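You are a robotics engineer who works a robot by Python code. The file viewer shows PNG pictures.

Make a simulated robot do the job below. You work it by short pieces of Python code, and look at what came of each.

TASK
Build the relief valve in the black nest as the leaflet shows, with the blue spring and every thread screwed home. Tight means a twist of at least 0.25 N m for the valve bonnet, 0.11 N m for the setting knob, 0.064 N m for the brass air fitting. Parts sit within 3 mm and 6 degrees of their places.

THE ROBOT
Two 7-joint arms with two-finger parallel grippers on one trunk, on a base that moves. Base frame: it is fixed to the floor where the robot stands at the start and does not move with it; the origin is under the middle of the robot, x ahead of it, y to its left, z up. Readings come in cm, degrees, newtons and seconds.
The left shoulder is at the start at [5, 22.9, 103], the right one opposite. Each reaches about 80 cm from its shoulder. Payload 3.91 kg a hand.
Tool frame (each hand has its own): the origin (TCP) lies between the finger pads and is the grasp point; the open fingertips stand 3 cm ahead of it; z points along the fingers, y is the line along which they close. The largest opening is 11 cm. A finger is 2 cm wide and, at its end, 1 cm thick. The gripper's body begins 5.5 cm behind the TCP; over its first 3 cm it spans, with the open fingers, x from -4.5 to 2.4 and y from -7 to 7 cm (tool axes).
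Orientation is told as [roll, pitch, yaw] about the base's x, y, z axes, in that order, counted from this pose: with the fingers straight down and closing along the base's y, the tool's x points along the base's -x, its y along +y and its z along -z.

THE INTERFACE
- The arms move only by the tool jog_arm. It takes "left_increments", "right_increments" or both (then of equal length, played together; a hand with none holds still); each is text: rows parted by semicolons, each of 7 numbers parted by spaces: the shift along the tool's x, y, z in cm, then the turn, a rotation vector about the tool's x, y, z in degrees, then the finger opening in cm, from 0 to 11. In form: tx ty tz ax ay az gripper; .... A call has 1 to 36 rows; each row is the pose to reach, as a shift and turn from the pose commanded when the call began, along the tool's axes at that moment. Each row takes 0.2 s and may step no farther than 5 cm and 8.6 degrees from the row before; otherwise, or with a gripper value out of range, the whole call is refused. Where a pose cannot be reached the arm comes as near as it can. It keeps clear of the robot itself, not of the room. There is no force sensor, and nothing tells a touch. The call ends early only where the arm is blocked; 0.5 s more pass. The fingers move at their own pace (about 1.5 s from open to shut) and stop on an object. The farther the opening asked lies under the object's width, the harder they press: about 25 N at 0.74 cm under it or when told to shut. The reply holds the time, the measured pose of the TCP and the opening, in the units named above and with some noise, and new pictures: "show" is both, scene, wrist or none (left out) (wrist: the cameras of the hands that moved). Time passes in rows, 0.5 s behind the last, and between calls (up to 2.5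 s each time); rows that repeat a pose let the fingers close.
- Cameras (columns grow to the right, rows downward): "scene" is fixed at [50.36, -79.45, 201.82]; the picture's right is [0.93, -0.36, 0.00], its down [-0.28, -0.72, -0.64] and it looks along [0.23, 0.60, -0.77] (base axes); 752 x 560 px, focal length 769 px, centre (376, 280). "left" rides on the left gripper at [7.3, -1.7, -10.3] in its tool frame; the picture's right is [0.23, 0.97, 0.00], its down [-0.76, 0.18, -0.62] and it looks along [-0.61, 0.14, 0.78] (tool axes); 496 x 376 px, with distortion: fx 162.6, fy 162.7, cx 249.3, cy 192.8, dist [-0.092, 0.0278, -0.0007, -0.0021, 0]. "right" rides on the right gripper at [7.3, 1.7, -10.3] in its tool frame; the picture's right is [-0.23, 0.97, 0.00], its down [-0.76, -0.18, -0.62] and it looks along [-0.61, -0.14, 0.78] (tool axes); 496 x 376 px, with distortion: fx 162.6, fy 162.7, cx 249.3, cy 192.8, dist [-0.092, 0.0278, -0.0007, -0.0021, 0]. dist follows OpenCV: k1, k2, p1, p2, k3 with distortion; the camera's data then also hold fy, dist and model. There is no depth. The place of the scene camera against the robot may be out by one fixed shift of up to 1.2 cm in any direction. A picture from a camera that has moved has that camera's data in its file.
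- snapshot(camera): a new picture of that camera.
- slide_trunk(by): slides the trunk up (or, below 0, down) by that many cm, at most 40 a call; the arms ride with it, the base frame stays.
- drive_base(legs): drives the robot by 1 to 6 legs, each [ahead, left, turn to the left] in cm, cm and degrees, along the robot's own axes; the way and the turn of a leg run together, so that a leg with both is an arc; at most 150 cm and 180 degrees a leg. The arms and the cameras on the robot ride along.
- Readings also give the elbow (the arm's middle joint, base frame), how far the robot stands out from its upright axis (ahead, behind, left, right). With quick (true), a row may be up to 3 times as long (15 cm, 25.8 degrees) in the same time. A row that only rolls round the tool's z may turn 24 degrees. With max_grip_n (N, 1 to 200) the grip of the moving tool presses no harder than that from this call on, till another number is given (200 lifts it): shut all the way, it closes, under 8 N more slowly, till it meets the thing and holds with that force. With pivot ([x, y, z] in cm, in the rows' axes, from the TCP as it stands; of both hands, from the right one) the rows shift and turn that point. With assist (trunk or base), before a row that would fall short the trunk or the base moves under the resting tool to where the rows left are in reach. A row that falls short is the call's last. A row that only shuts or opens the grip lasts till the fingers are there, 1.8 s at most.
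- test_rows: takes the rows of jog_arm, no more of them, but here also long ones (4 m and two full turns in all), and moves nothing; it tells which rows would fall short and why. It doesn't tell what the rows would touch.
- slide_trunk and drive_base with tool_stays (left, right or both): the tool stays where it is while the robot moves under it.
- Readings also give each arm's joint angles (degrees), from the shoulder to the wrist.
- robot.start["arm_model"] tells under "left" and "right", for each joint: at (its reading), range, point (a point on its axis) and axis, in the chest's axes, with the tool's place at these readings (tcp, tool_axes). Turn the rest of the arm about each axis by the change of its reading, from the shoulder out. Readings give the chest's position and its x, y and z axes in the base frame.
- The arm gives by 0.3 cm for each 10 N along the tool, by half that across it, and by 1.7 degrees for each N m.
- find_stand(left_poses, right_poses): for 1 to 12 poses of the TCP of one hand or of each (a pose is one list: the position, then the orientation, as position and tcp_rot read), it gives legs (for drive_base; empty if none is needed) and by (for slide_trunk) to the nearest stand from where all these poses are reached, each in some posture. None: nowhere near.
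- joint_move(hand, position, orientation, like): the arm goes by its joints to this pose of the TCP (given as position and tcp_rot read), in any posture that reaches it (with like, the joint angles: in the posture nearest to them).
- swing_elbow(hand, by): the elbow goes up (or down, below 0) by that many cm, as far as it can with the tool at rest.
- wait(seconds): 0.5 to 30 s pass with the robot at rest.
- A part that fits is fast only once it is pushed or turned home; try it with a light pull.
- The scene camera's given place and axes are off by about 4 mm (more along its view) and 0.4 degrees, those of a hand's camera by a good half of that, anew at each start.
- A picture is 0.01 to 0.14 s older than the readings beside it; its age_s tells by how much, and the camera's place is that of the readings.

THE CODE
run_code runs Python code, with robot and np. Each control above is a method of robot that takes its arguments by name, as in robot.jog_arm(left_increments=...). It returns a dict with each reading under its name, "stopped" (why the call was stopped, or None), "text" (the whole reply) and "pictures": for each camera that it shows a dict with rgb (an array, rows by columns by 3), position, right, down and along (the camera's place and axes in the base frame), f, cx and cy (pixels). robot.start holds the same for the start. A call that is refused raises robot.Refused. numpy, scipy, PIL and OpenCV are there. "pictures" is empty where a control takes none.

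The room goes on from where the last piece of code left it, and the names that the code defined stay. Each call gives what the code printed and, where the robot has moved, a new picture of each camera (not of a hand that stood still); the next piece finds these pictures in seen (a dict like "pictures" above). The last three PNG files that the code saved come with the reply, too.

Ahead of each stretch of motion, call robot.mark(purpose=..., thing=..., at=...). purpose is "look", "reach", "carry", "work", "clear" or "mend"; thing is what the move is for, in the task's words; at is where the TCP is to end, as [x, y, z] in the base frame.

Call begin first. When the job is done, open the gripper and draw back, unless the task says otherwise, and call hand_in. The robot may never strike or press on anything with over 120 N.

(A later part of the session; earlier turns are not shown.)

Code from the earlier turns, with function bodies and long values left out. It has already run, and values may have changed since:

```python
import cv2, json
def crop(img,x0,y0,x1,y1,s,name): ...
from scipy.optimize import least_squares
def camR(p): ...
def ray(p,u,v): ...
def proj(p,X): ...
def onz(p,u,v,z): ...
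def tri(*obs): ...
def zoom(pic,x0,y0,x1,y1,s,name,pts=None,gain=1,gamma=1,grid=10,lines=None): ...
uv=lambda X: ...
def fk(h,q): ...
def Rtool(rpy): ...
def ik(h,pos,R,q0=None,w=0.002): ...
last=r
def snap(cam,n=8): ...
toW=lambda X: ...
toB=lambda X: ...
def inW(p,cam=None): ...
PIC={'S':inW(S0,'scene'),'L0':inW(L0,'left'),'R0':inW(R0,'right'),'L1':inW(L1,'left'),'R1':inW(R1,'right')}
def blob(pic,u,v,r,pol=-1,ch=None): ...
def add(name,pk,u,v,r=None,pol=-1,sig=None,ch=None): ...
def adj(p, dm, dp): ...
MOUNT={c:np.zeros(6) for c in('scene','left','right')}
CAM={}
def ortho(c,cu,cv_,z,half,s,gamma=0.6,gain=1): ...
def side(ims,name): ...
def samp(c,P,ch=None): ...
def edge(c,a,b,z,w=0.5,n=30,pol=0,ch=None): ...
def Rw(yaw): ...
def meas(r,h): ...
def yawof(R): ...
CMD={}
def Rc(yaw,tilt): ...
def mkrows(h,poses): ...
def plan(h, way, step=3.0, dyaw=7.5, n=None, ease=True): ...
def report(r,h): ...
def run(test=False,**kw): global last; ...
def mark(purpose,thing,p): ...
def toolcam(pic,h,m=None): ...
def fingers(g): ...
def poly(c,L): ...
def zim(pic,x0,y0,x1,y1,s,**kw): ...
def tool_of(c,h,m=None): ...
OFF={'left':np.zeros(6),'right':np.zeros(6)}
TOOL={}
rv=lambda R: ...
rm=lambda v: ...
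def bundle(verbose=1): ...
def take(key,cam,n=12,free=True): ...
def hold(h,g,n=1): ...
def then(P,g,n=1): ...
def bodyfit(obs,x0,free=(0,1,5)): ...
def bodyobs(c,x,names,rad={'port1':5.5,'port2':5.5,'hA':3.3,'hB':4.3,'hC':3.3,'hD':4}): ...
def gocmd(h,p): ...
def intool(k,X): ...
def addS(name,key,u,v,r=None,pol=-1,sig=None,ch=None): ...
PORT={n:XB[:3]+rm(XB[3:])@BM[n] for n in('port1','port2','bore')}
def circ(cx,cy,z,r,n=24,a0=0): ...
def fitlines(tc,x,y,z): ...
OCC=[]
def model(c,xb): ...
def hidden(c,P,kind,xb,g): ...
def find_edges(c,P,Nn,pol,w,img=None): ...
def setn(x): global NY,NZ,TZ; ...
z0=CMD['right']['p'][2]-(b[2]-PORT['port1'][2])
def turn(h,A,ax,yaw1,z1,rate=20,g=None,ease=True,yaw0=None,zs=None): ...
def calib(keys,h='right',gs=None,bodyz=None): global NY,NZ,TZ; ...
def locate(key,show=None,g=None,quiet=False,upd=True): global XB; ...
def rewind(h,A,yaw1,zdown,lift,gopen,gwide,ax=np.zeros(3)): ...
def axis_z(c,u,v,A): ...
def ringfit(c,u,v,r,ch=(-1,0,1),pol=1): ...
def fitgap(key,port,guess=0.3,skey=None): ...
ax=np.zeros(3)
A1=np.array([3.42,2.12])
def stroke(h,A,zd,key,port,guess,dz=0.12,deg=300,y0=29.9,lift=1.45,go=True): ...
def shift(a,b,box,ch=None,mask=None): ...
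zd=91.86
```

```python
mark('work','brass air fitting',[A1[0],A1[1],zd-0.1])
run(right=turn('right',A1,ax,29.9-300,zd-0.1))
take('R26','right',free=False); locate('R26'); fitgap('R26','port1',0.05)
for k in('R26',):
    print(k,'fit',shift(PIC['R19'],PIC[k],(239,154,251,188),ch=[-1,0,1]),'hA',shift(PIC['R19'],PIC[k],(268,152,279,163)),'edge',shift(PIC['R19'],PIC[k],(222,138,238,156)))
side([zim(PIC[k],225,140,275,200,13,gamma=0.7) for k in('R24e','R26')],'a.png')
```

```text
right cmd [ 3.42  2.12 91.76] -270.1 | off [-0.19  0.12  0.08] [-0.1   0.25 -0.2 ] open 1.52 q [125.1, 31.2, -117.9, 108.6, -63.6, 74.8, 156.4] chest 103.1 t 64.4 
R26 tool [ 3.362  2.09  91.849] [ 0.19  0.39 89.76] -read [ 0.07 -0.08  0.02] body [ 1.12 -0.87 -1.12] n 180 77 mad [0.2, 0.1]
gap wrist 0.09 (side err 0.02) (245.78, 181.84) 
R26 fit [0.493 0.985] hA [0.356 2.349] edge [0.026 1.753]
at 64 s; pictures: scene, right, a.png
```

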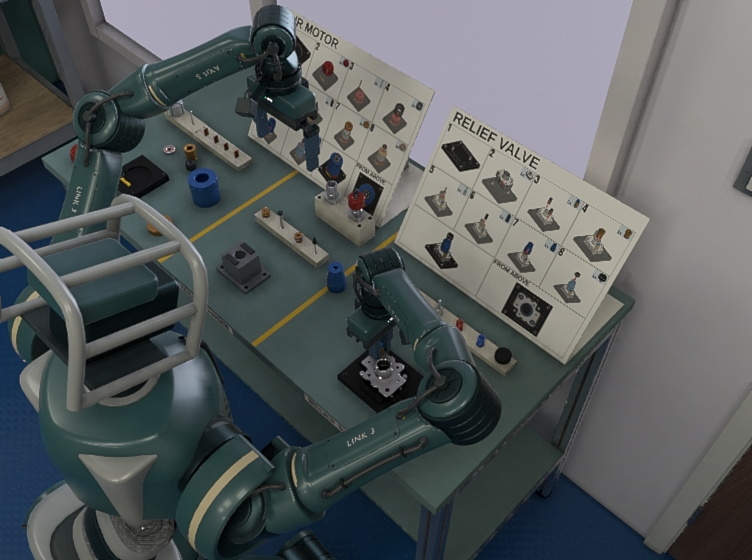

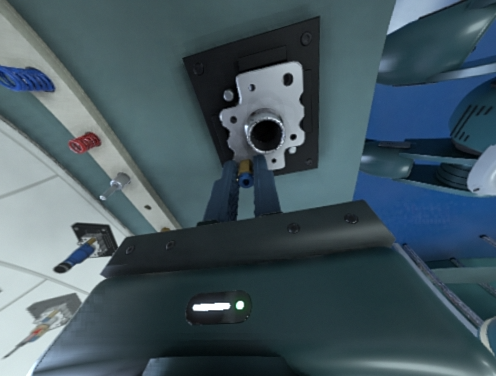

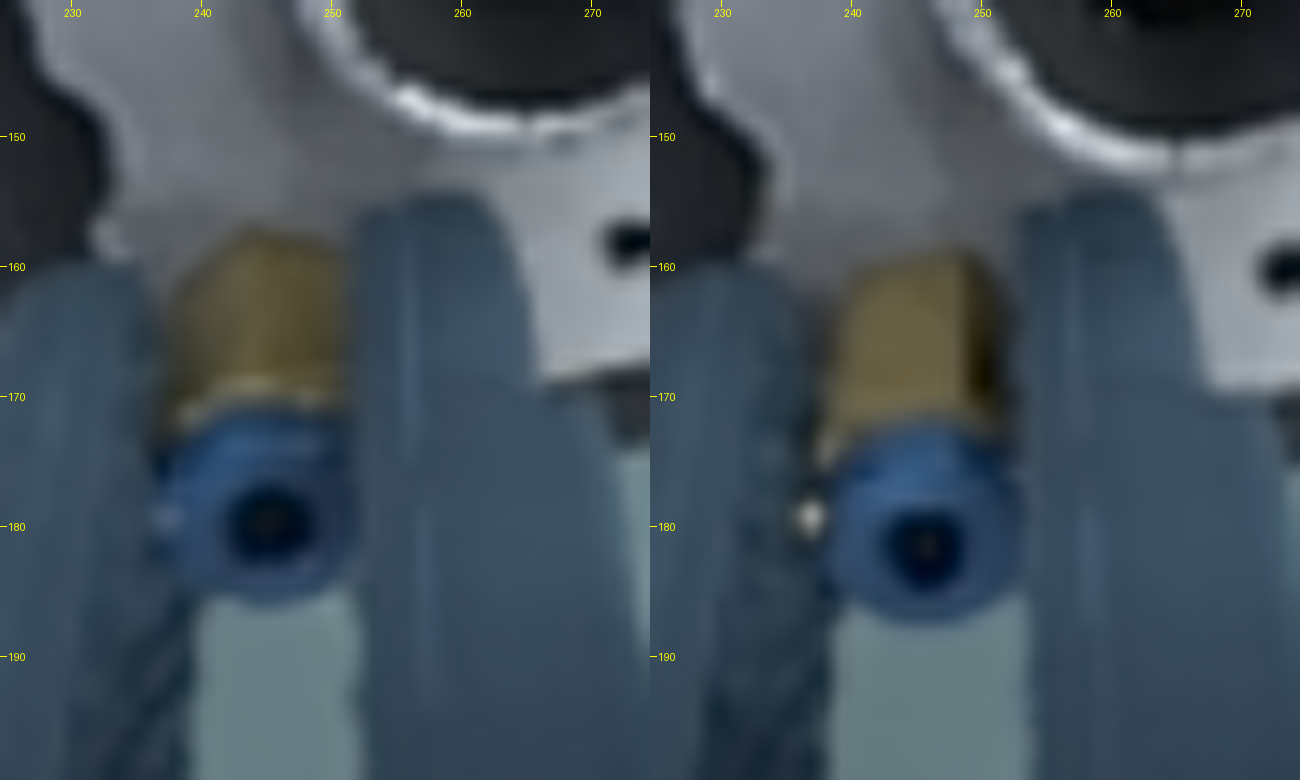

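```python
c=CMD['right']; p=c['p'].copy()
mark('clear','brass air fitting',[p[0],p[1],95])
run(right=hold('right',2.3))
tg=np.array([18.636,11.34,89.43])
P=plan('right',[dict(p=[p[0],p[1],94.8],g=2.6),dict(p=[p[0]+1.5,p[1]+1,95.6],yaw=-245),dict(p=[tg[0]-0.3,tg[1]-0.2,94.0],yaw=15),dict(p=[tg[0],tg[1],92.8],yaw=29.9),dict(p=tg)],step=1.8,dyaw=22)
print(len(P))
mark('reach','brass air fitting',tg)
try: run(right=P)
except robot.Refused as e: print('refused',e)
else:
    take('R27','right'); c=CAM['R27']; tc=toolcam(c,'right',MOUNT['right'])
    zoom(c,215,135,280,205,12,'a.png',gamma=0.7,lines=fitlines(tc,0,0,0.76))
```

```text
right cmd [ 3.42  2.12 91.76] -270.1 | off [-0.08  0.06  0.05] [ 0.2  -0.15 -0.2 ] open 2.33 q [125.1, 31.4, -117.9, 108.8, -63.9, 74.3, 156.6] chest 103.1 t 65.0 
19
refused row 3 steps farther than a row can; nothing moved
at 65 s; pictures: scene, right
```

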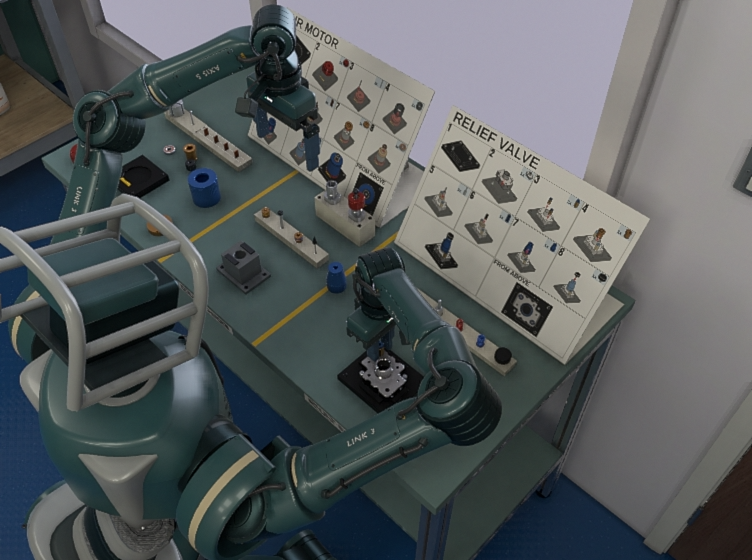

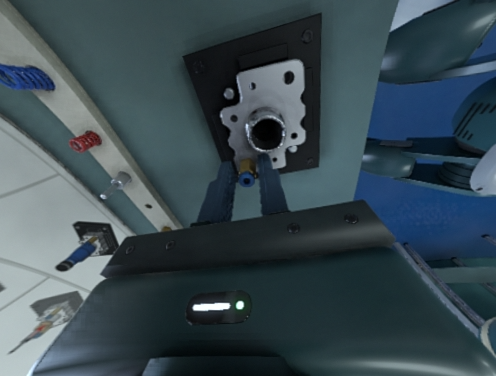

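```python
take('R26o','right'); locate('R26o'); fitgap('R26o','port1',0.05)
P=plan('right',[dict(p=[p[0],p[1],95.0],g=2.6),dict(p=[p[0],p[1],95.6],yaw=-255),dict(p=[tg[0]-0.3,tg[1]-0.2,94.2],yaw=20),dict(p=[tg[0],tg[1],92.6],yaw=29.9)],step=1.5,dyaw=21)
print(len(P))
mark('reach','brass air fitting',tg)
run(right=P,quick=True)
take('R27','right'); c=CAM['R27']; tc=toolcam(c,'right',MOUNT['right'])
zoom(c,215,125,280,195,12,'a.png',gamma=0.7,lines=fitlines(tc,0,0,92.6-88.67))
```

```text
R26o tool [ 3.422  2.156 91.845] [-0.18  0.07 89.66] -read [0.02 0.02 0.03] body [ 1.12 -0.87 -1.09] n 180 76 mad [0.19, 0.1]
gap wrist 0.07 (side err 0.01) (246.28, 180.82) 
19
right cmd [18.64 11.34 92.6 ] 29.9 | off [-0.01  0.12  0.27] [-0.01 -0.01 -0.3 ] open 2.61 q [99.6, 4.9, -90.1, 53.8, -83.0, 96.5, -160.6] chest 103.05 t 69.4
at 69 s; pictures: scene, right, a.png
```

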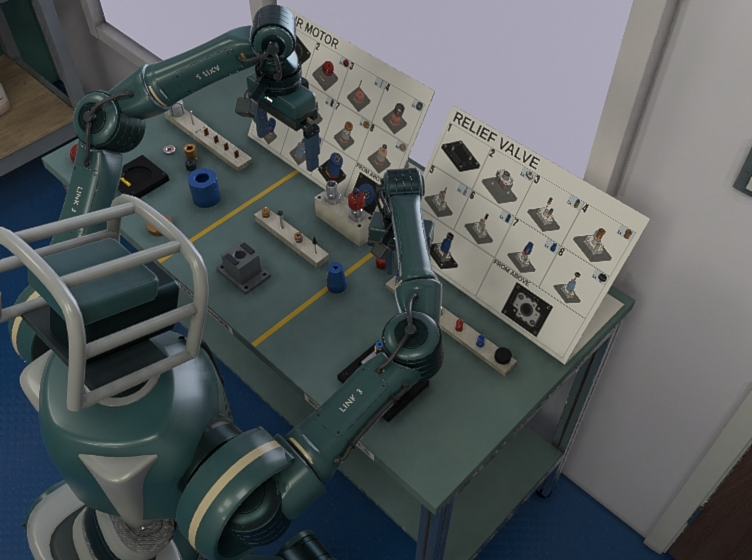

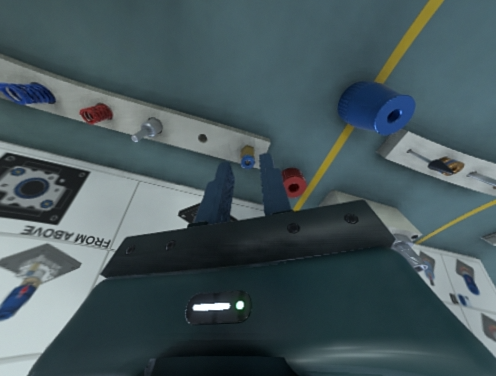

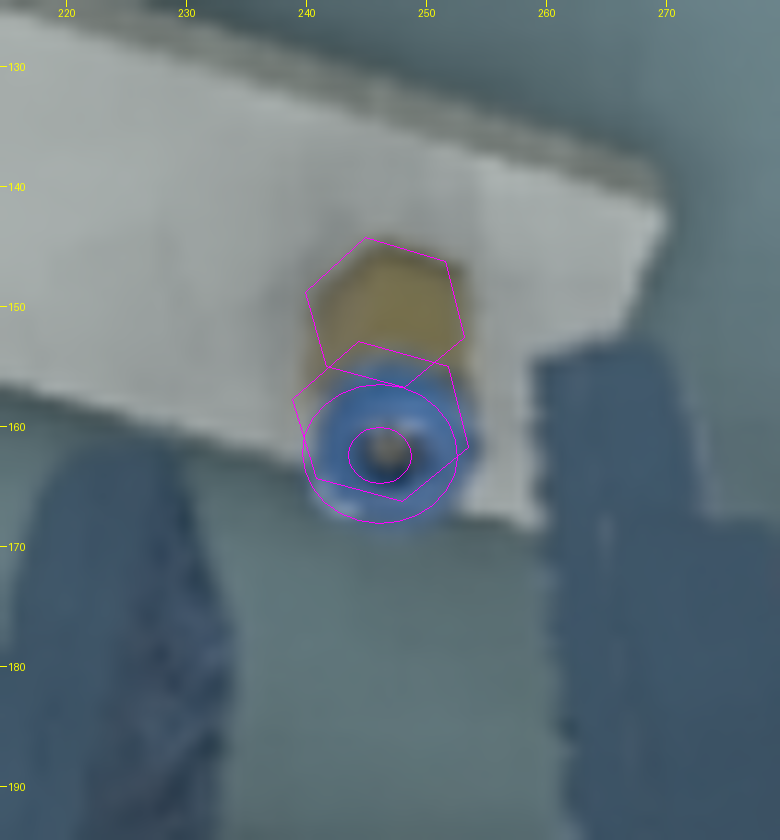

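```python
tg=tg+Rw(29.9)@[-0.01,0.05,0]
mark('reach','brass air fitting',tg)
run(right=then(plan('right',[dict(p=[tg[0],tg[1],91.5]),dict(p=tg,g=2.2)],n=4),0,1),max_grip_n=200)
take('R28','right',free=False)
h2=np.r_[PORT['port2'][:2]-OFF['right'][:2],z0+1.1]; print(h2)
P=plan('right',[dict(p=[tg[0],tg[1],92.4]),dict(p=[tg[0]-2.5,tg[1]-2,95.8]),dict(p=[5,1,96.6]),dict(p=[h2[0]+1.0,h2[1]+0.8,96.3]),dict(p=[h2[0],h2[1],94.8]),dict(p=h2)],step=2.6)
mark('carry','brass air fitting',[h2[0],h2[1],z0+0.4])
run(right=P)
OCC.append((*PORT['port1'][:2],0.9,91.0))
take('R29','right'); take('S29','scene'); locate('R29',show='b.png'); o=intool('R29',PORT['port2']); print(o)
side([zim(PIC[k],228,145,262,195,14,gamma=0.7,lines=fitlines(tc,0.05,-0.02,0.76)+([proj(CAM[k],circ(*PORT['port2'],0.34))] if k=='R29' else [])) for k in('R16','R28','R29')],'a.png')
```

```text
right cmd [18.62 11.39 89.43] 29.9 | off [-0.03  0.28 -0.09] [-0.1  -0.06 -0.3 ] open 1.3 q [96.6, 5.4, -91.3, 55.6, -84.5, 93.5, -159.6] chest 103.05 t 70.9 
[-1.082 -4.035 92.772]
right cmd [-1.08 -4.03 92.77] 29.9 | off [-0.15  0.17  0.15] [-0.06  0.07 -0.4 ] open 1.3 q [102.8, 49.9, -86.7, 121.1, -76.2, 97.2, -137.6] chest 102.96 t 74.2 
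R29 tool [-1.064 -3.951 92.884] [-0.33  0.17 29.56] -read [-0.   -0.02  0.01] body [ 1.1  -0.86 -1.48] n 107 58 mad [0.15, 0.09]
[0.06  0.122 4.658]
at 74 s; pictures: scene, right, b.png, a.png
```

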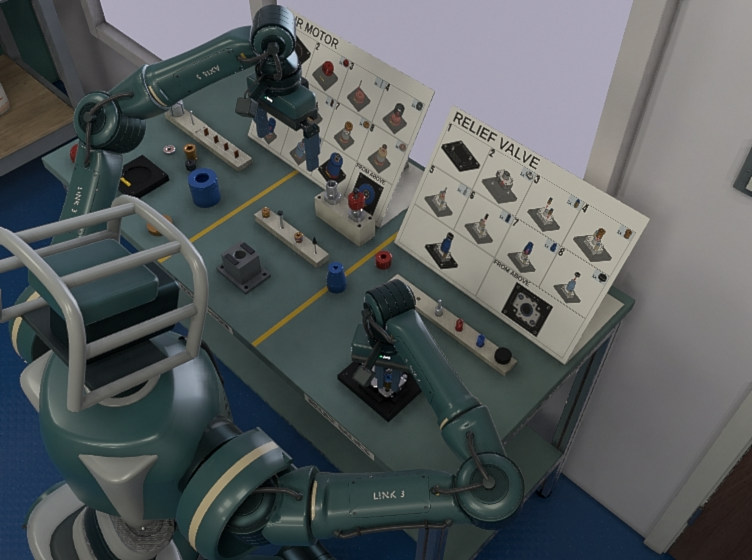

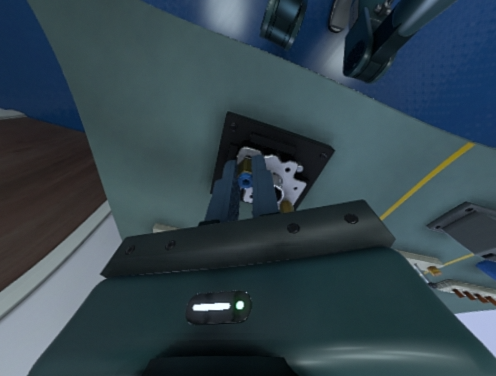

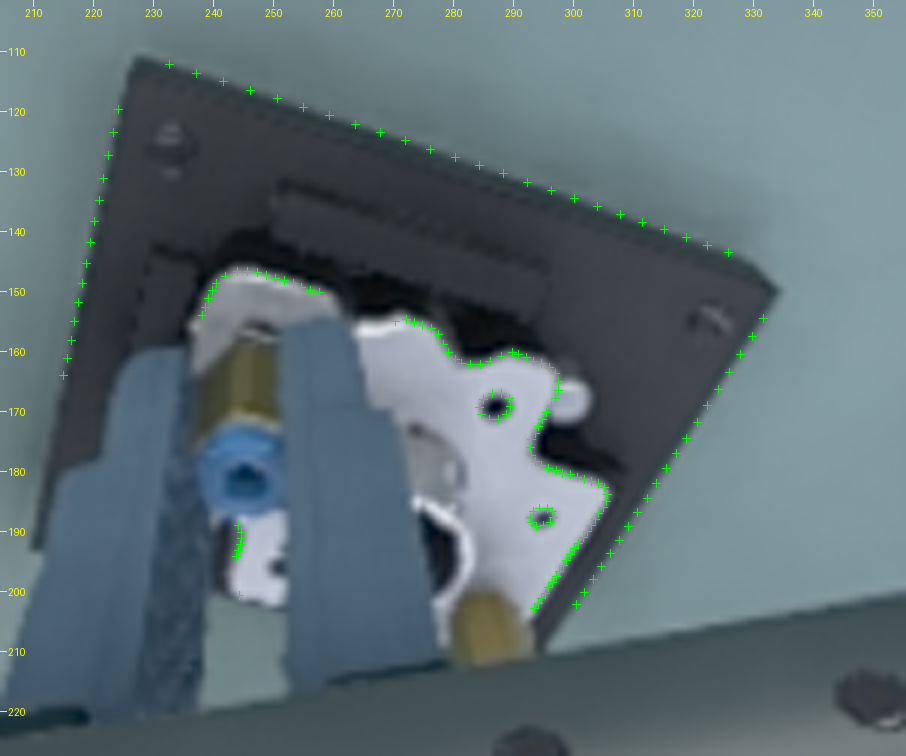

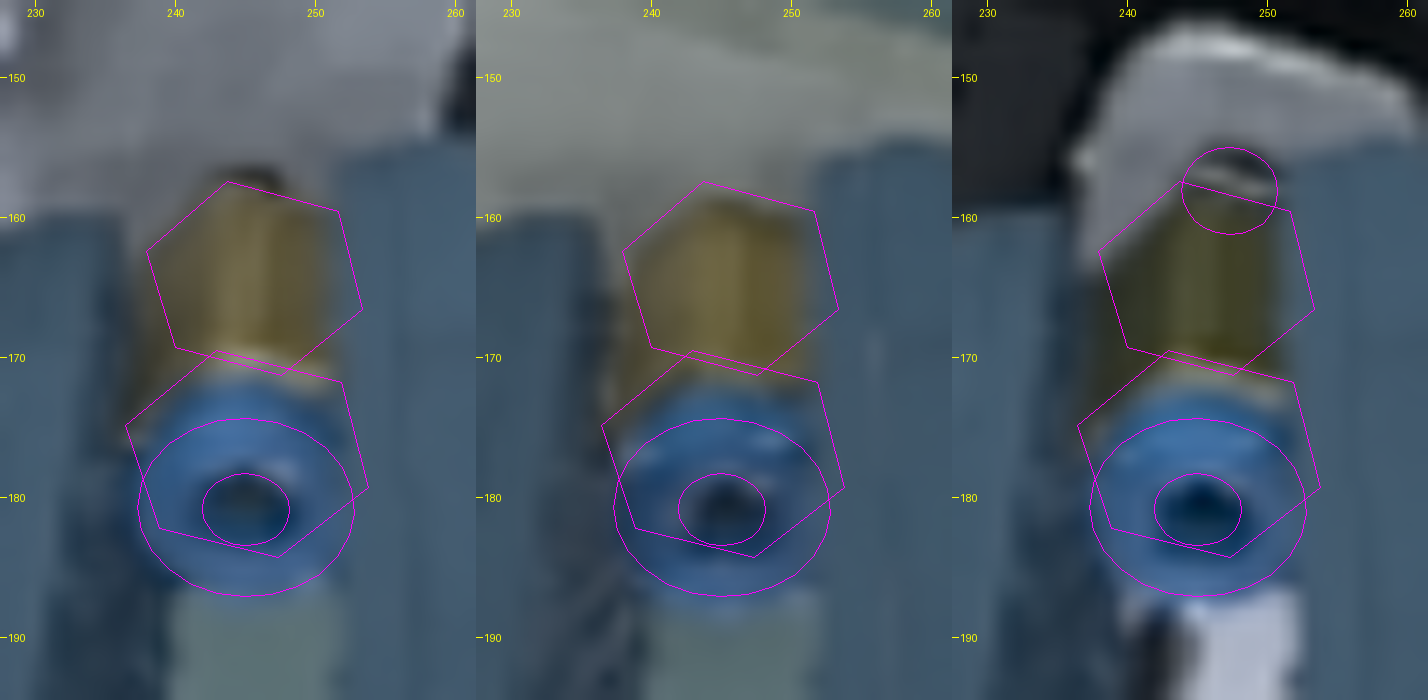

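```python
fo2=np.array([-0.02,-0.01,3.44])
d=TOOL['R29'][1]@np.r_[(o-fo2)[:2],0]; tg=CMD['right']['p']+d*0.9; tg[2]=CMD['right']['p'][2]-0.33
mark('carry','brass air fitting',[tg[0],tg[1],z0+0.4])
run(right=plan('right',[dict(p=tg)],n=2,ease=False))
take('R30','right'); locate('R30'); o=intool('R30',PORT['port2']); print(o,o-fo2)
side([zim(PIC[k],228,145,262,195,14,gamma=0.7,lines=fitlines(tc,fo2[0],fo2[1],0.76)+[proj(CAM[k],circ(*PORT['port2'],0.34))]) for k in('R29','R30')],'a.png')
```

```text
right cmd [-1.2  -3.97 92.44] 29.9 | off [-0.18  0.13  0.16] [-0.06  0.07 -0.3 ] open 1.3 q [102.4, 49.8, -86.9, 121.5, -76.7, 96.8, -137.2] chest 102.96 t 75.1 
R30 tool [-1.18  -3.833 92.494] [-0.38  0.19 29.64] -read [ 0.07  0.09 -0.04] body [ 1.09 -0.86 -1.47] n 93 60 mad [0.1, 0.09]
[ 0.017 -0.028  4.27 ] [ 0.037 -0.018  0.83 ]
at 75 s; pictures: scene, right, a.png
```

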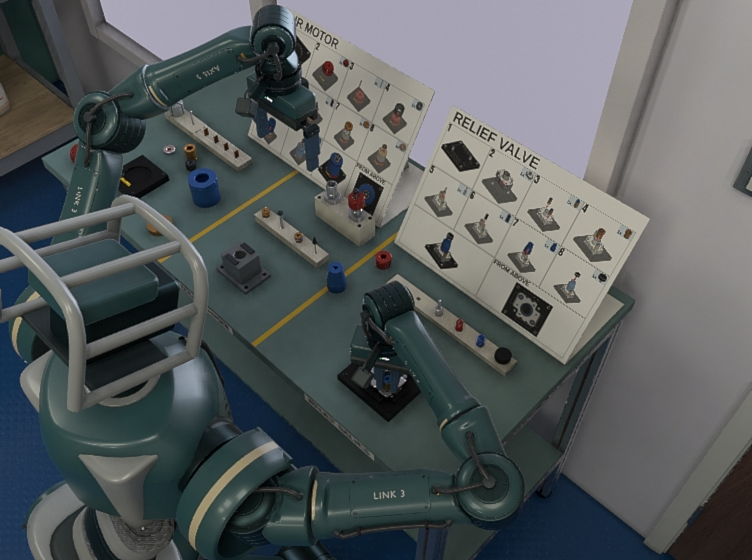

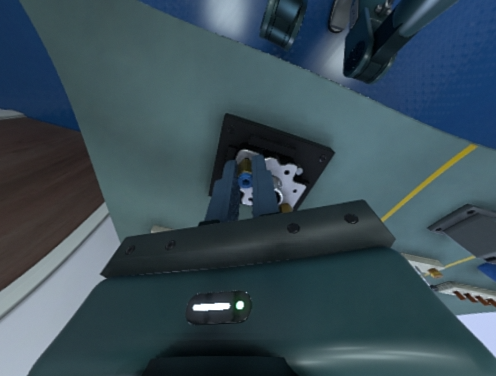

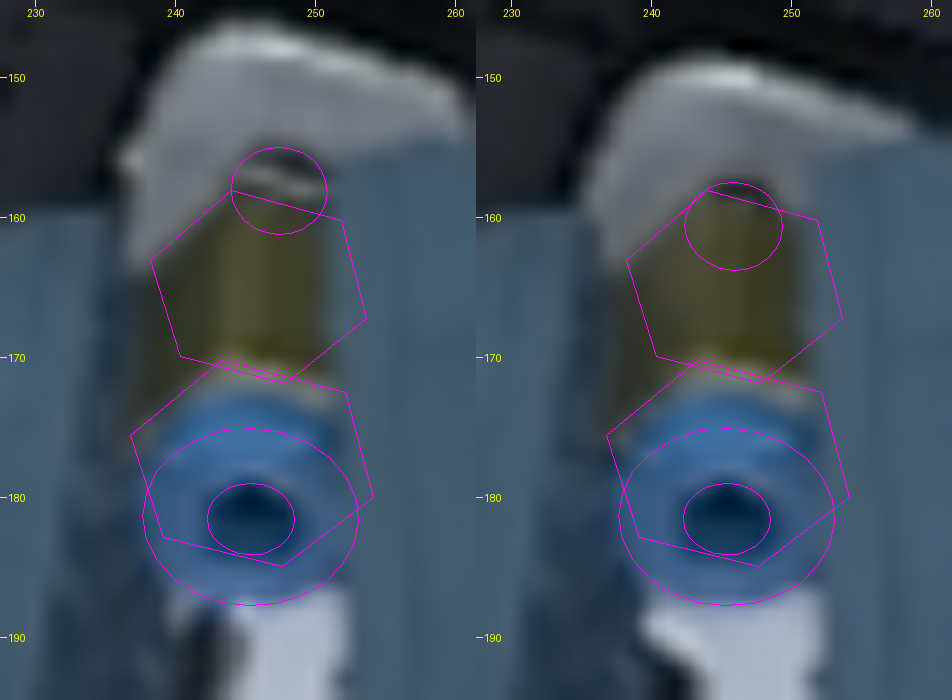

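```python
tg=CMD['right']['p']+TOOL['R30'][1]@np.array([0.03,-0.005,0]); tg[2]=91.9
mark('carry','brass air fitting',tg)
run(right=plan('right',[dict(p=[tg[0],tg[1],92.36]),dict(p=tg)],n=4,ease=False))
take('R31','right',free=False); locate('R31'); o=intool('R31',PORT['port2']); print(o,o-fo2)
side([zim(PIC[k],228,145,262,195,14,gamma=0.7,lines=fitlines(tc,fo2[0],fo2[1],0.76)+[proj(CAM[k],circ(*PORT['port2'],0.34))]) for k in('R30','R31')],'a.png')
```

```text
right cmd [-1.23 -3.99 91.9 ] 29.9 | off [-0.09  0.25  0.09] [-0.02  0.21 -0.3 ] open 1.3 q [101.8, 50.1, -87.1, 121.8, -77.3, 96.3, -137.1] chest 102.97 t 76.4 
R31 tool [-1.215 -3.874 92.051] [-0.23  0.2  29.61] -read [-0.01 -0.01  0.01] body [ 1.1  -0.84 -1.26] n 86 58 mad [0.12, 0.1]
[-0.054 -0.02   3.826] [-0.034 -0.01   0.386]
at 76 s; pictures: scene, right, a.png
```

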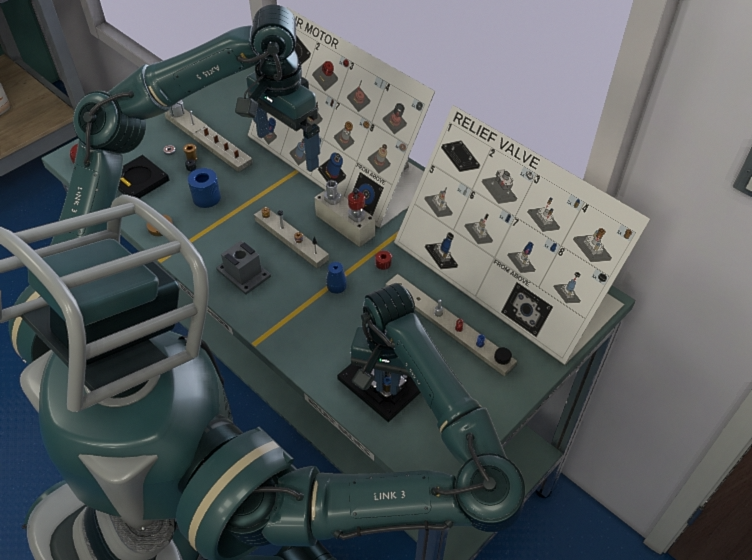

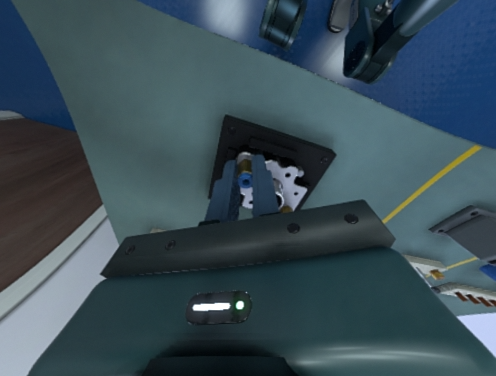

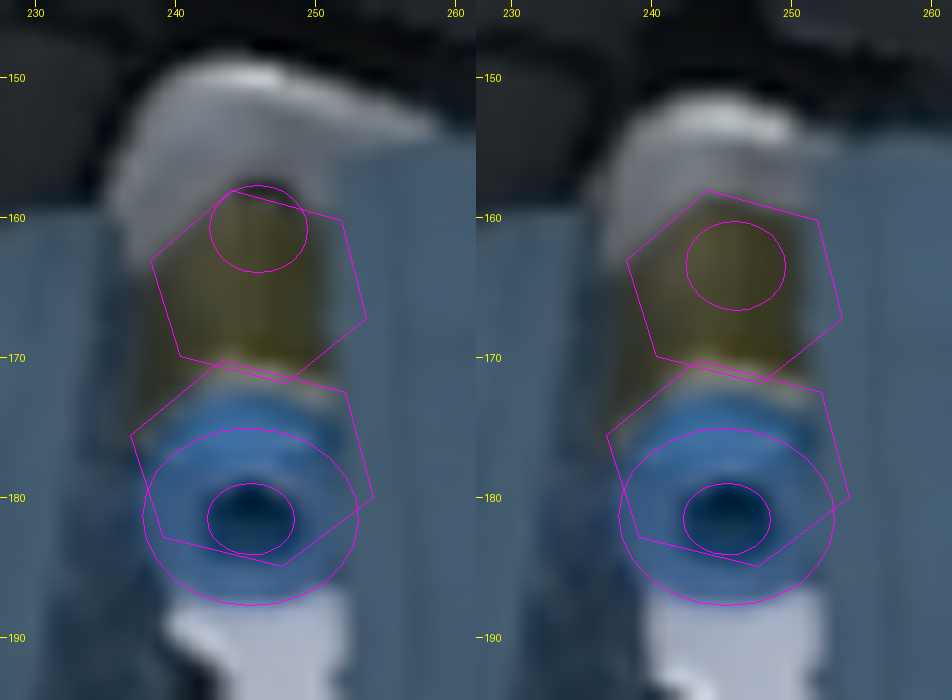

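```python
A2=np.array([-1.19,-3.98])
mark('work','brass air fitting',[A2[0],A2[1],91.8])
run(right=turn('right',A2,ax,29.9-300,91.8),max_grip_n=12)
take('R32','right',free=False); locate('R32'); fitgap('R32','port2',0.3); print(intool('R32',PORT['port2']))
if last['stopped'] is None:
    stroke('right',A2,91.98,'R33','port2',0.3,dz=0.14)
    side([zim(PIC[k],225,140,275,200,10,gamma=0.7) for k in('R32','R33','R33e')],'a.png')
```

```text
right cmd [-1.19 -3.98 91.8 ] -270.1 | off [-0.18  0.04  0.1 ] [ 0.2  -0.05 -0.4 ] open 1.31 q [121.1, 48.5, -109.4, 121.8, -70.4, 83.6, 159.2] chest 102.82 t 80.0 
R32 tool [-1.185 -3.953 91.948] [-0.09  0.07 89.52] -read [0.07 0.   0.04] body [ 1.09 -0.85 -0.77] n 45 63 mad [0.15, 0.1]
gap wrist 0.28 (side err 0.07) (246.04, 181.88) 
[-0.044 -0.034  3.723]
right cmd [-1.19 -3.98 91.98] 29.9 | off [-0.09  0.22  0.14] [0.25 0.14 0.1 ] open 2.24 q [101.0, 50.1, -85.9, 121.7, -77.4, 96.9, -137.6] chest 102.78 t 83.8 
R33 tool [-1.185 -3.858 92.075] [ 0.01  0.07 30.04] -read [ 0.02  0.03 -0.03] body [ 1.1  -0.84 -1.06] n 122 52 mad [0.17, 0.1]
gap wrist 0.28 (side err 0.01) (245.07, 180.63) scene 0.34 (0.02) (387.24, 379.85)
right cmd [-1.19 -3.98 91.84] -270.1 | off [-0.03  0.22  0.26] [ 0.3  -0.05 -0.1 ] open 1.34 q [118.1, 49.0, -106.2, 121.8, -71.7, 85.3, 159.6] chest 103.12 t 88.2 
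R33e tool [-1.172 -3.922 92.017] [-0.02  0.03 89.81] -read [ 0.06 -0.09 -0.05] body [ 1.1  -0.87 -0.54] n 51 65 mad [0.15, 0.1]
gap wrist 0.26 (side err 0.06) (245.62, 180.66)
at 88 s; pictures: scene, right, a.png
```

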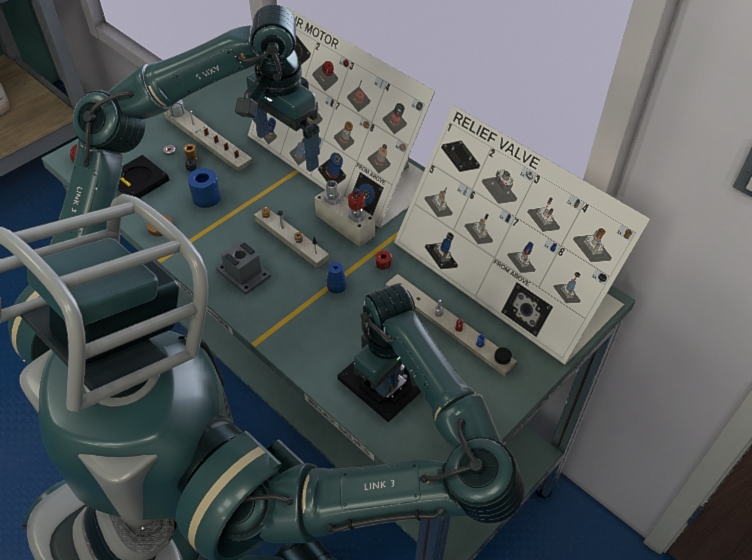

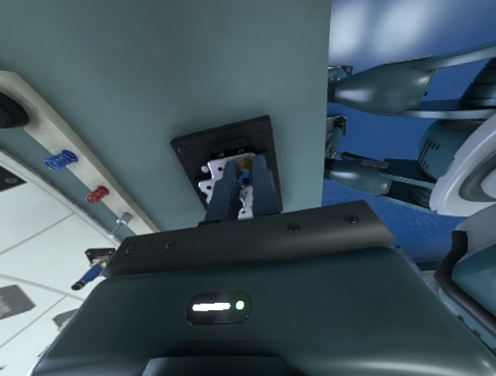

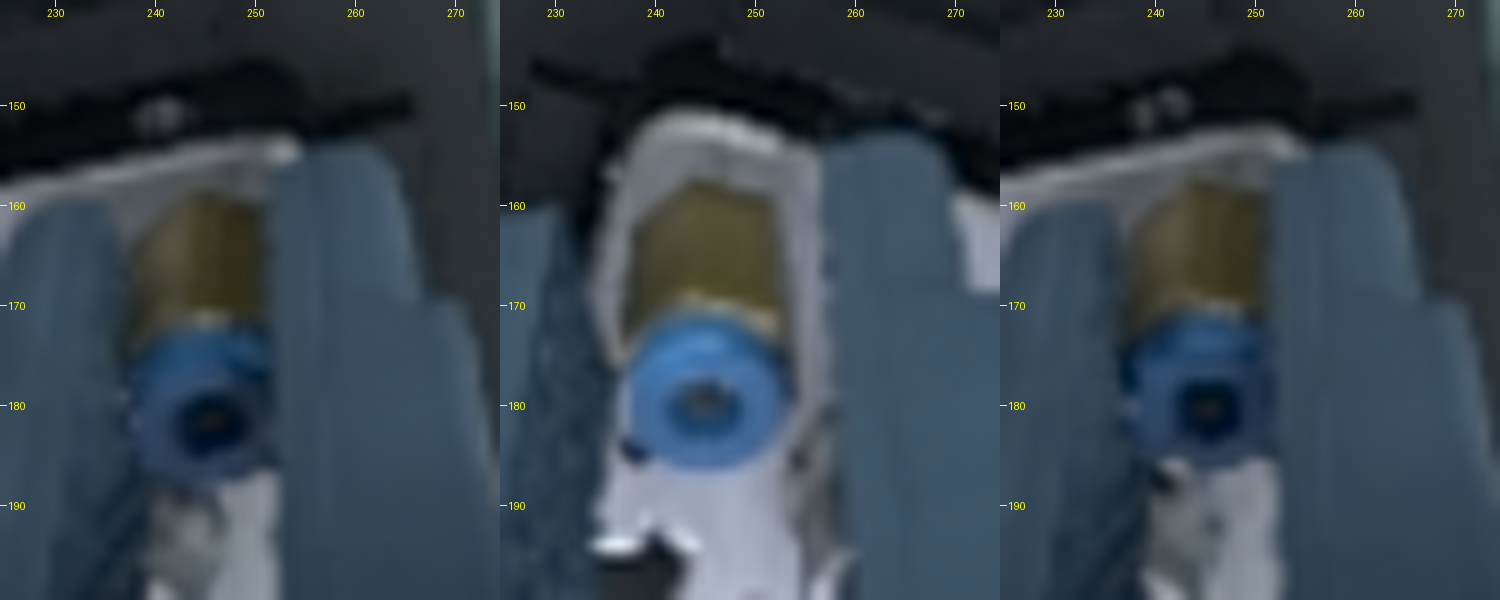

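```python
mark('work','brass air fitting',[A2[0],A2[1],91.78])
stroke('right',A2,91.88,'R34','port2',0.2,dz=0.11)
print('scene fit',shift(PIC['SR33'],PIC['SR34'],(383,375,392,392),ch=[-1,0,1]))
side([zim(PIC[k],225,140,275,200,10,gamma=0.7) for k in('R33','R34','R34e')],'a.png')
```

```text
right cmd [-1.19 -3.98 91.88] 29.9 | off [-0.11  0.2   0.09] [ 0.13 -0.05  0.  ] open 2.25 q [98.7, 50.0, -83.3, 121.8, -78.2, 98.5, -137.0] chest 102.6 t 92.5 
R34 tool [-1.21  -3.899 91.882] [-0.13  0.03 29.91] -read [-0.02 -0.08 -0.02] body [ 1.11 -0.87 -0.8 ] n 119 51 mad [0.12, 0.1]
gap wrist 0.13 (side err 0.03) (245.29, 181.41) scene 0.13 (0.08) (387.08, 380.55)
right cmd [-1.19 -3.98 91.77] -270.1 | off [-0.1   0.18 -0.04] [ 0.3   0.15 -0.1 ] open 1.34 q [114.6, 49.5, -102.8, 122.0, -73.3, 87.0, 160.3] chest 103.21 t 96.9 
R34e tool [-1.18  -3.926 91.776] [ 0.07  0.01 89.81] -read [ 0.03 -0.09  0.03] body [ 1.09 -0.85 -0.74] n 49 64 mad [0.12, 0.1]
gap wrist 0.21 (side err 0.06) (245.85, 182.22) 
scene fit [0.275 0.471]
at 97 s; pictures: scene, a.png
```

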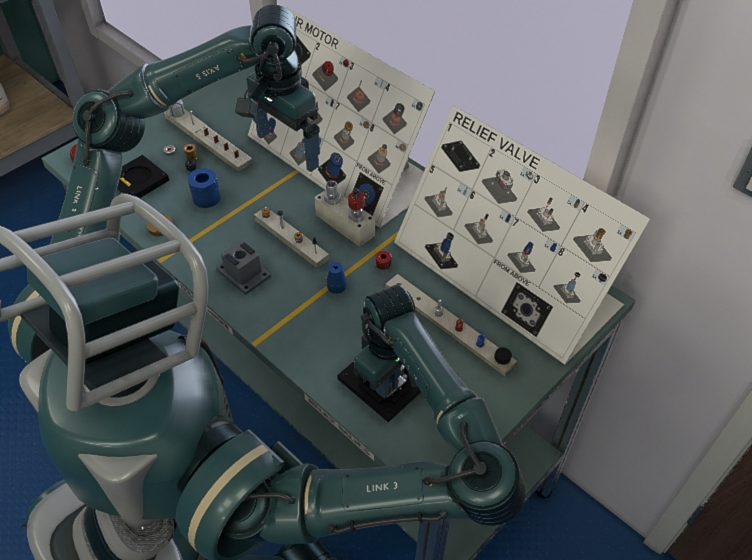

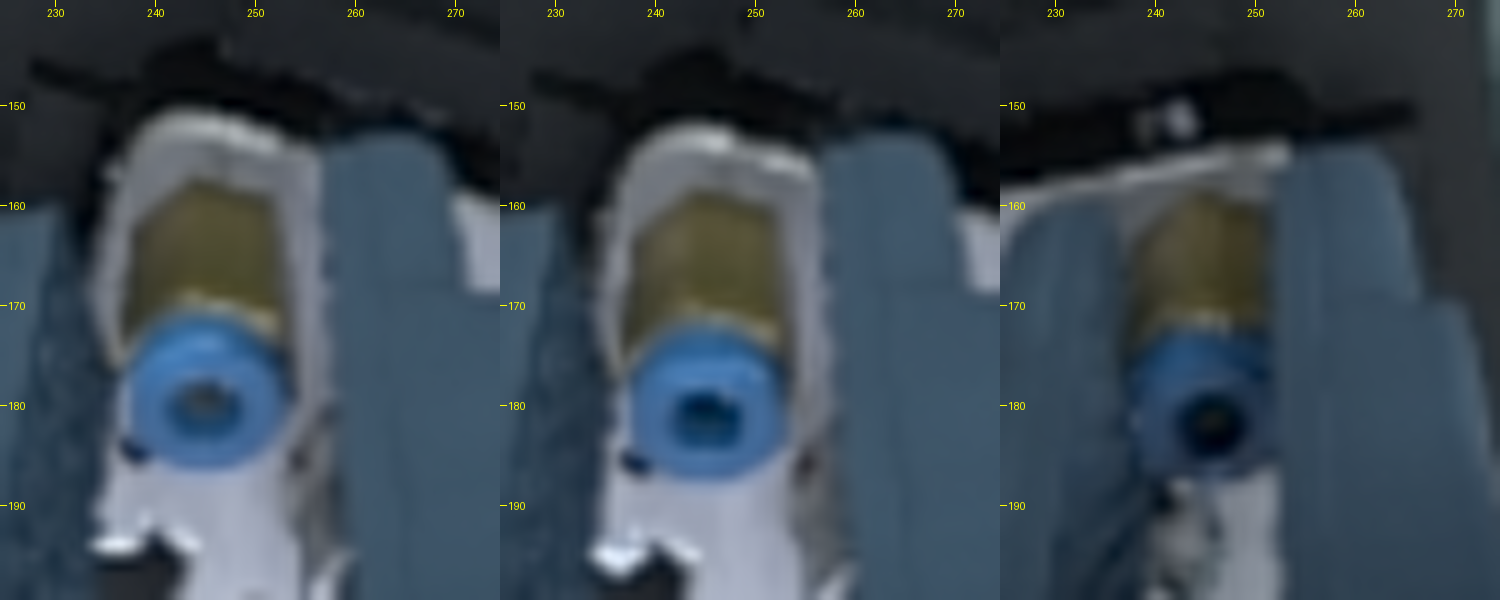

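```python
mark('work','brass air fitting',[A2[0],A2[1],91.75])
stroke('right',A2,91.84,'R35','port2',0.1,dz=0.06,deg=170)
print('scene fit',shift(PIC['SR33'],PIC['SR35'],(383,375,392,392),ch=[-1,0,1]))
side([zim(PIC[k],225,140,275,200,10,gamma=0.7) for k in('R34','R35','R35e')],'a.png')
```

```text
right cmd [-1.19 -3.98 91.84] 29.9 | off [-0.11  0.18  0.17] [ 0.35 -0.04  0.  ] open 2.26 q [95.4, 49.9, -79.9, 122.0, -79.5, 100.1, -136.6] chest 102.95 t 101.2 
R35 tool [-1.223 -3.88  91.942] [-0.02 -0.1  29.89] -read [ 0.01 -0.01 -0.02] body [ 1.1  -0.83 -1.18] n 120 52 mad [0.16, 0.09]
gap wrist 0.13 (side err 0.02) (245.61, 180.94) scene 0.00 (0.04) (386.92, 380.88)
right cmd [-1.19 -3.98 91.78] -140.1 | off [-0.08  0.18  0.01] [ 0.33  0.33 -0.1 ] open 1.34 q [103.7, 50.4, -90.1, 121.9, -76.9, 94.3, 32.1] chest 103.18 t 104.5 
R35e tool [-1.098 -3.885 91.831] [  -0.11   -0.17 -140.28] -read [ 0.03 -0.1   0.05] body [ 1.11 -0.87 -1.32] n 160 73 mad [0.21, 0.09]
gap wrist 0.07 (side err 0.38) (240.87, 180.94) 
scene fit [0.054 0.537]
at 104 s; pictures: scene, right, a.png
```

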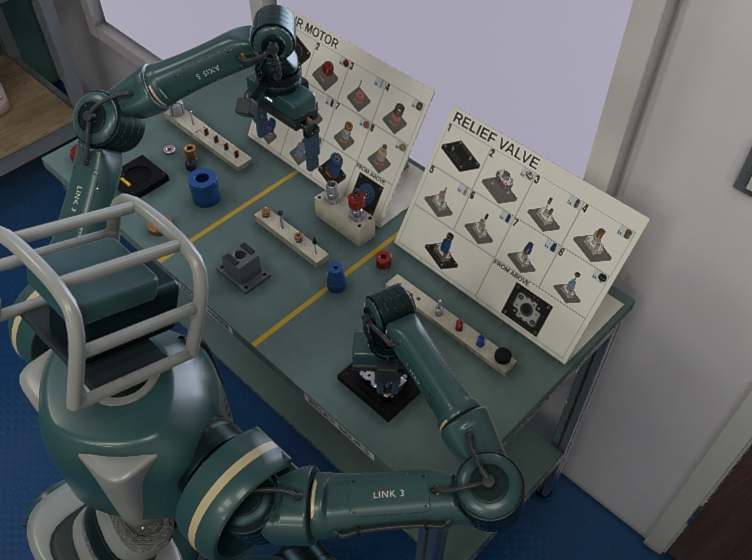

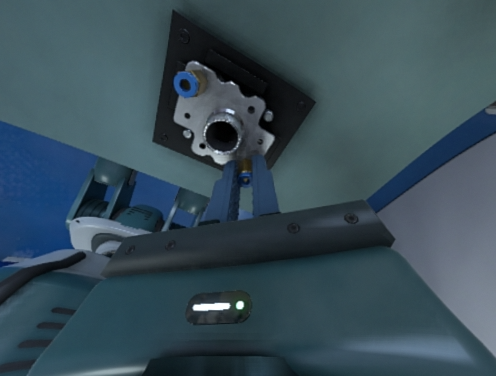

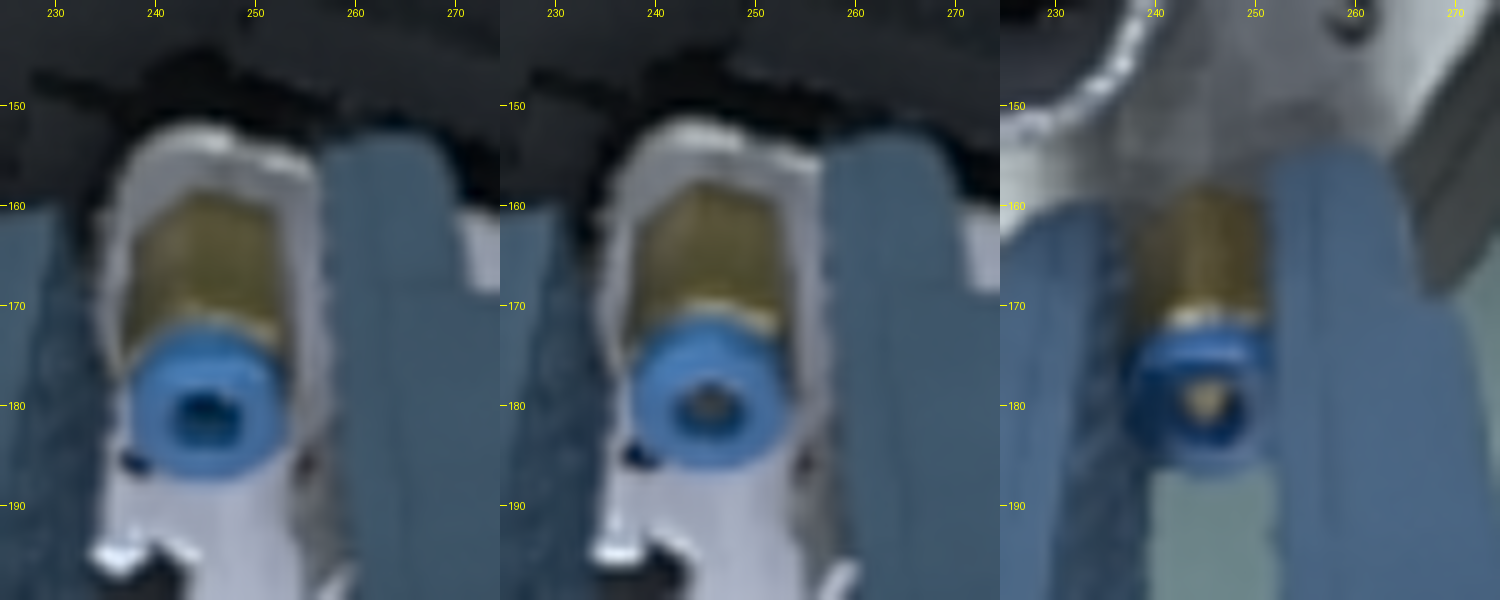

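```python
mark('work','brass air fitting',[A2[0],A2[1],91.74])
for y in(-215,-272):
    run(right=turn('right',A2,ax,y,91.75))
    if last['right_opening']>1.42: break
take('R36','right',free=False); locate('R36'); fitgap('R36','port2',0.05)
side([zim(PIC[k],225,140,275,200,10,gamma=0.7) for k in('R35e','R36')],'a.png')
```

```text
right cmd [-1.19 -3.98 91.75] -215.0 | off [-0.11  0.17 -0.01] [0.3  0.05 0.3 ] open 1.35 q [106.9, 50.3, -93.9, 122.1, -76.0, 92.1, 106.2] chest 103.25 t 106.0 
right cmd [-1.19 -3.98 91.75] -272.0 | off [-0.1   0.16  0.05] [ 0.3   0.15 -0.  ] open 1.34 q [111.4, 50.1, -99.1, 122.1, -74.5, 89.1, 162.8] chest 103.23 t 107.3 
R36 tool [-1.183 -3.955 91.782] [ 0.04 -0.01 88.02] -read [ 0.05 -0.1   0.02] body [ 1.09 -0.89 -0.89] n 42 63 mad [0.18, 0.1]
gap wrist 0.12 (side err 0.13) (246.8, 181.55)
at 107 s; pictures: scene, right, a.png
```

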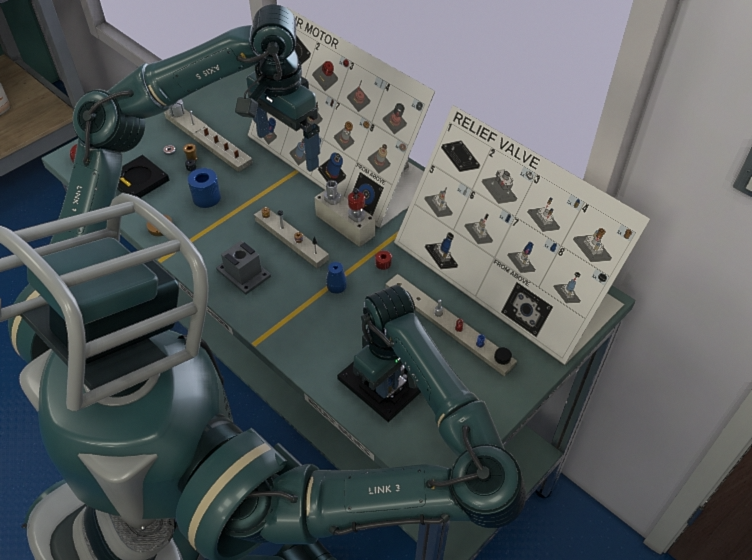

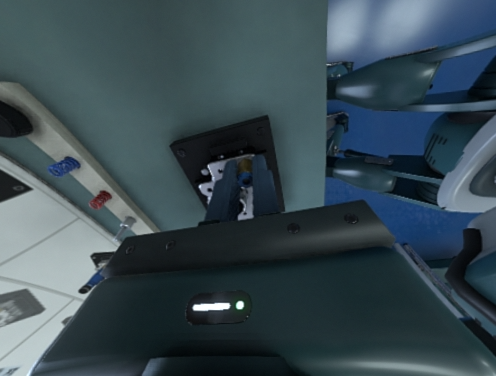

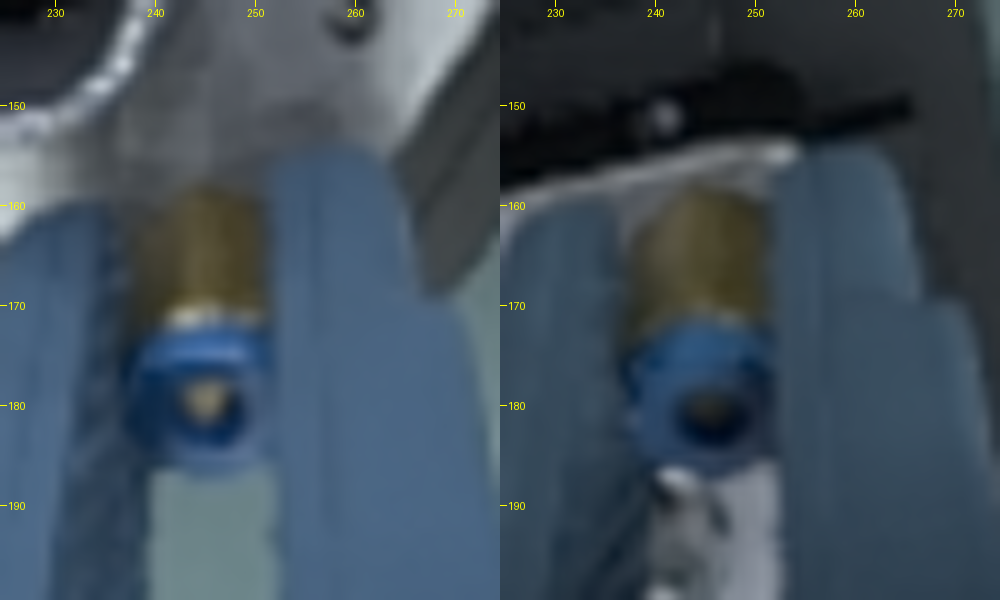

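```python
mark('work','brass air fitting',[A2[0],A2[1],91.74])
stroke('right',A2,91.8,'R37','port2',0.05,go=False,y0=28)
print('scene fit',shift(PIC['SR33'],PIC['SR37'],(383,375,392,392),ch=[-1,0,1]))
run(right=hold('right',0)+turn('right',A2,ax,28-90,91.75,g=0))
take('R38','right',free=False); locate('R38'); fitgap('R38','port2',0.05)
side([zim(PIC[k],225,140,275,200,10,gamma=0.7) for k in('R35','R37','R38')],'a.png')
```

```text
right cmd [-1.19 -3.98 91.8 ] 28.0 | off [-0.16  0.21  0.01] [0.03 0.13 0.1 ] open 2.24 q [93.9, 49.3, -78.1, 121.7, -79.9, 101.5, -134.7] chest 102.63 t 111.5 
R37 tool [-1.177 -3.852 91.773] [-0.2   0.15 28.16] -read [ 0.11  0.01 -0.01] body [ 1.09 -0.84 -0.96] n 121 51 mad [0.19, 0.1]
gap wrist 0.07 (side err 0.04) (245.37, 181.21) scene 0.05 (0.08) (386.8, 380.78)
scene fit [-0.098  0.668]
right cmd [-1.19 -3.98 91.75] -62.0 | off [-0.08  0.03 -0.04] [0.25 0.36 0.4 ] open 1.52 q [97.2, 50.0, -82.7, 121.8, -79.0, 98.6, -45.5] chest 102.97 t 114.1 
R38 tool [-1.125 -3.884 91.759] [ -0.25   0.01 -61.67] -read [0.13 0.02 0.04] body [ 1.1  -0.81 -1.06] n 148 70 mad [0.21, 0.1]
gap wrist -0.01 (side err 0.00) (245.21, 180.43)
at 114 s; pictures: scene, right, a.png
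```

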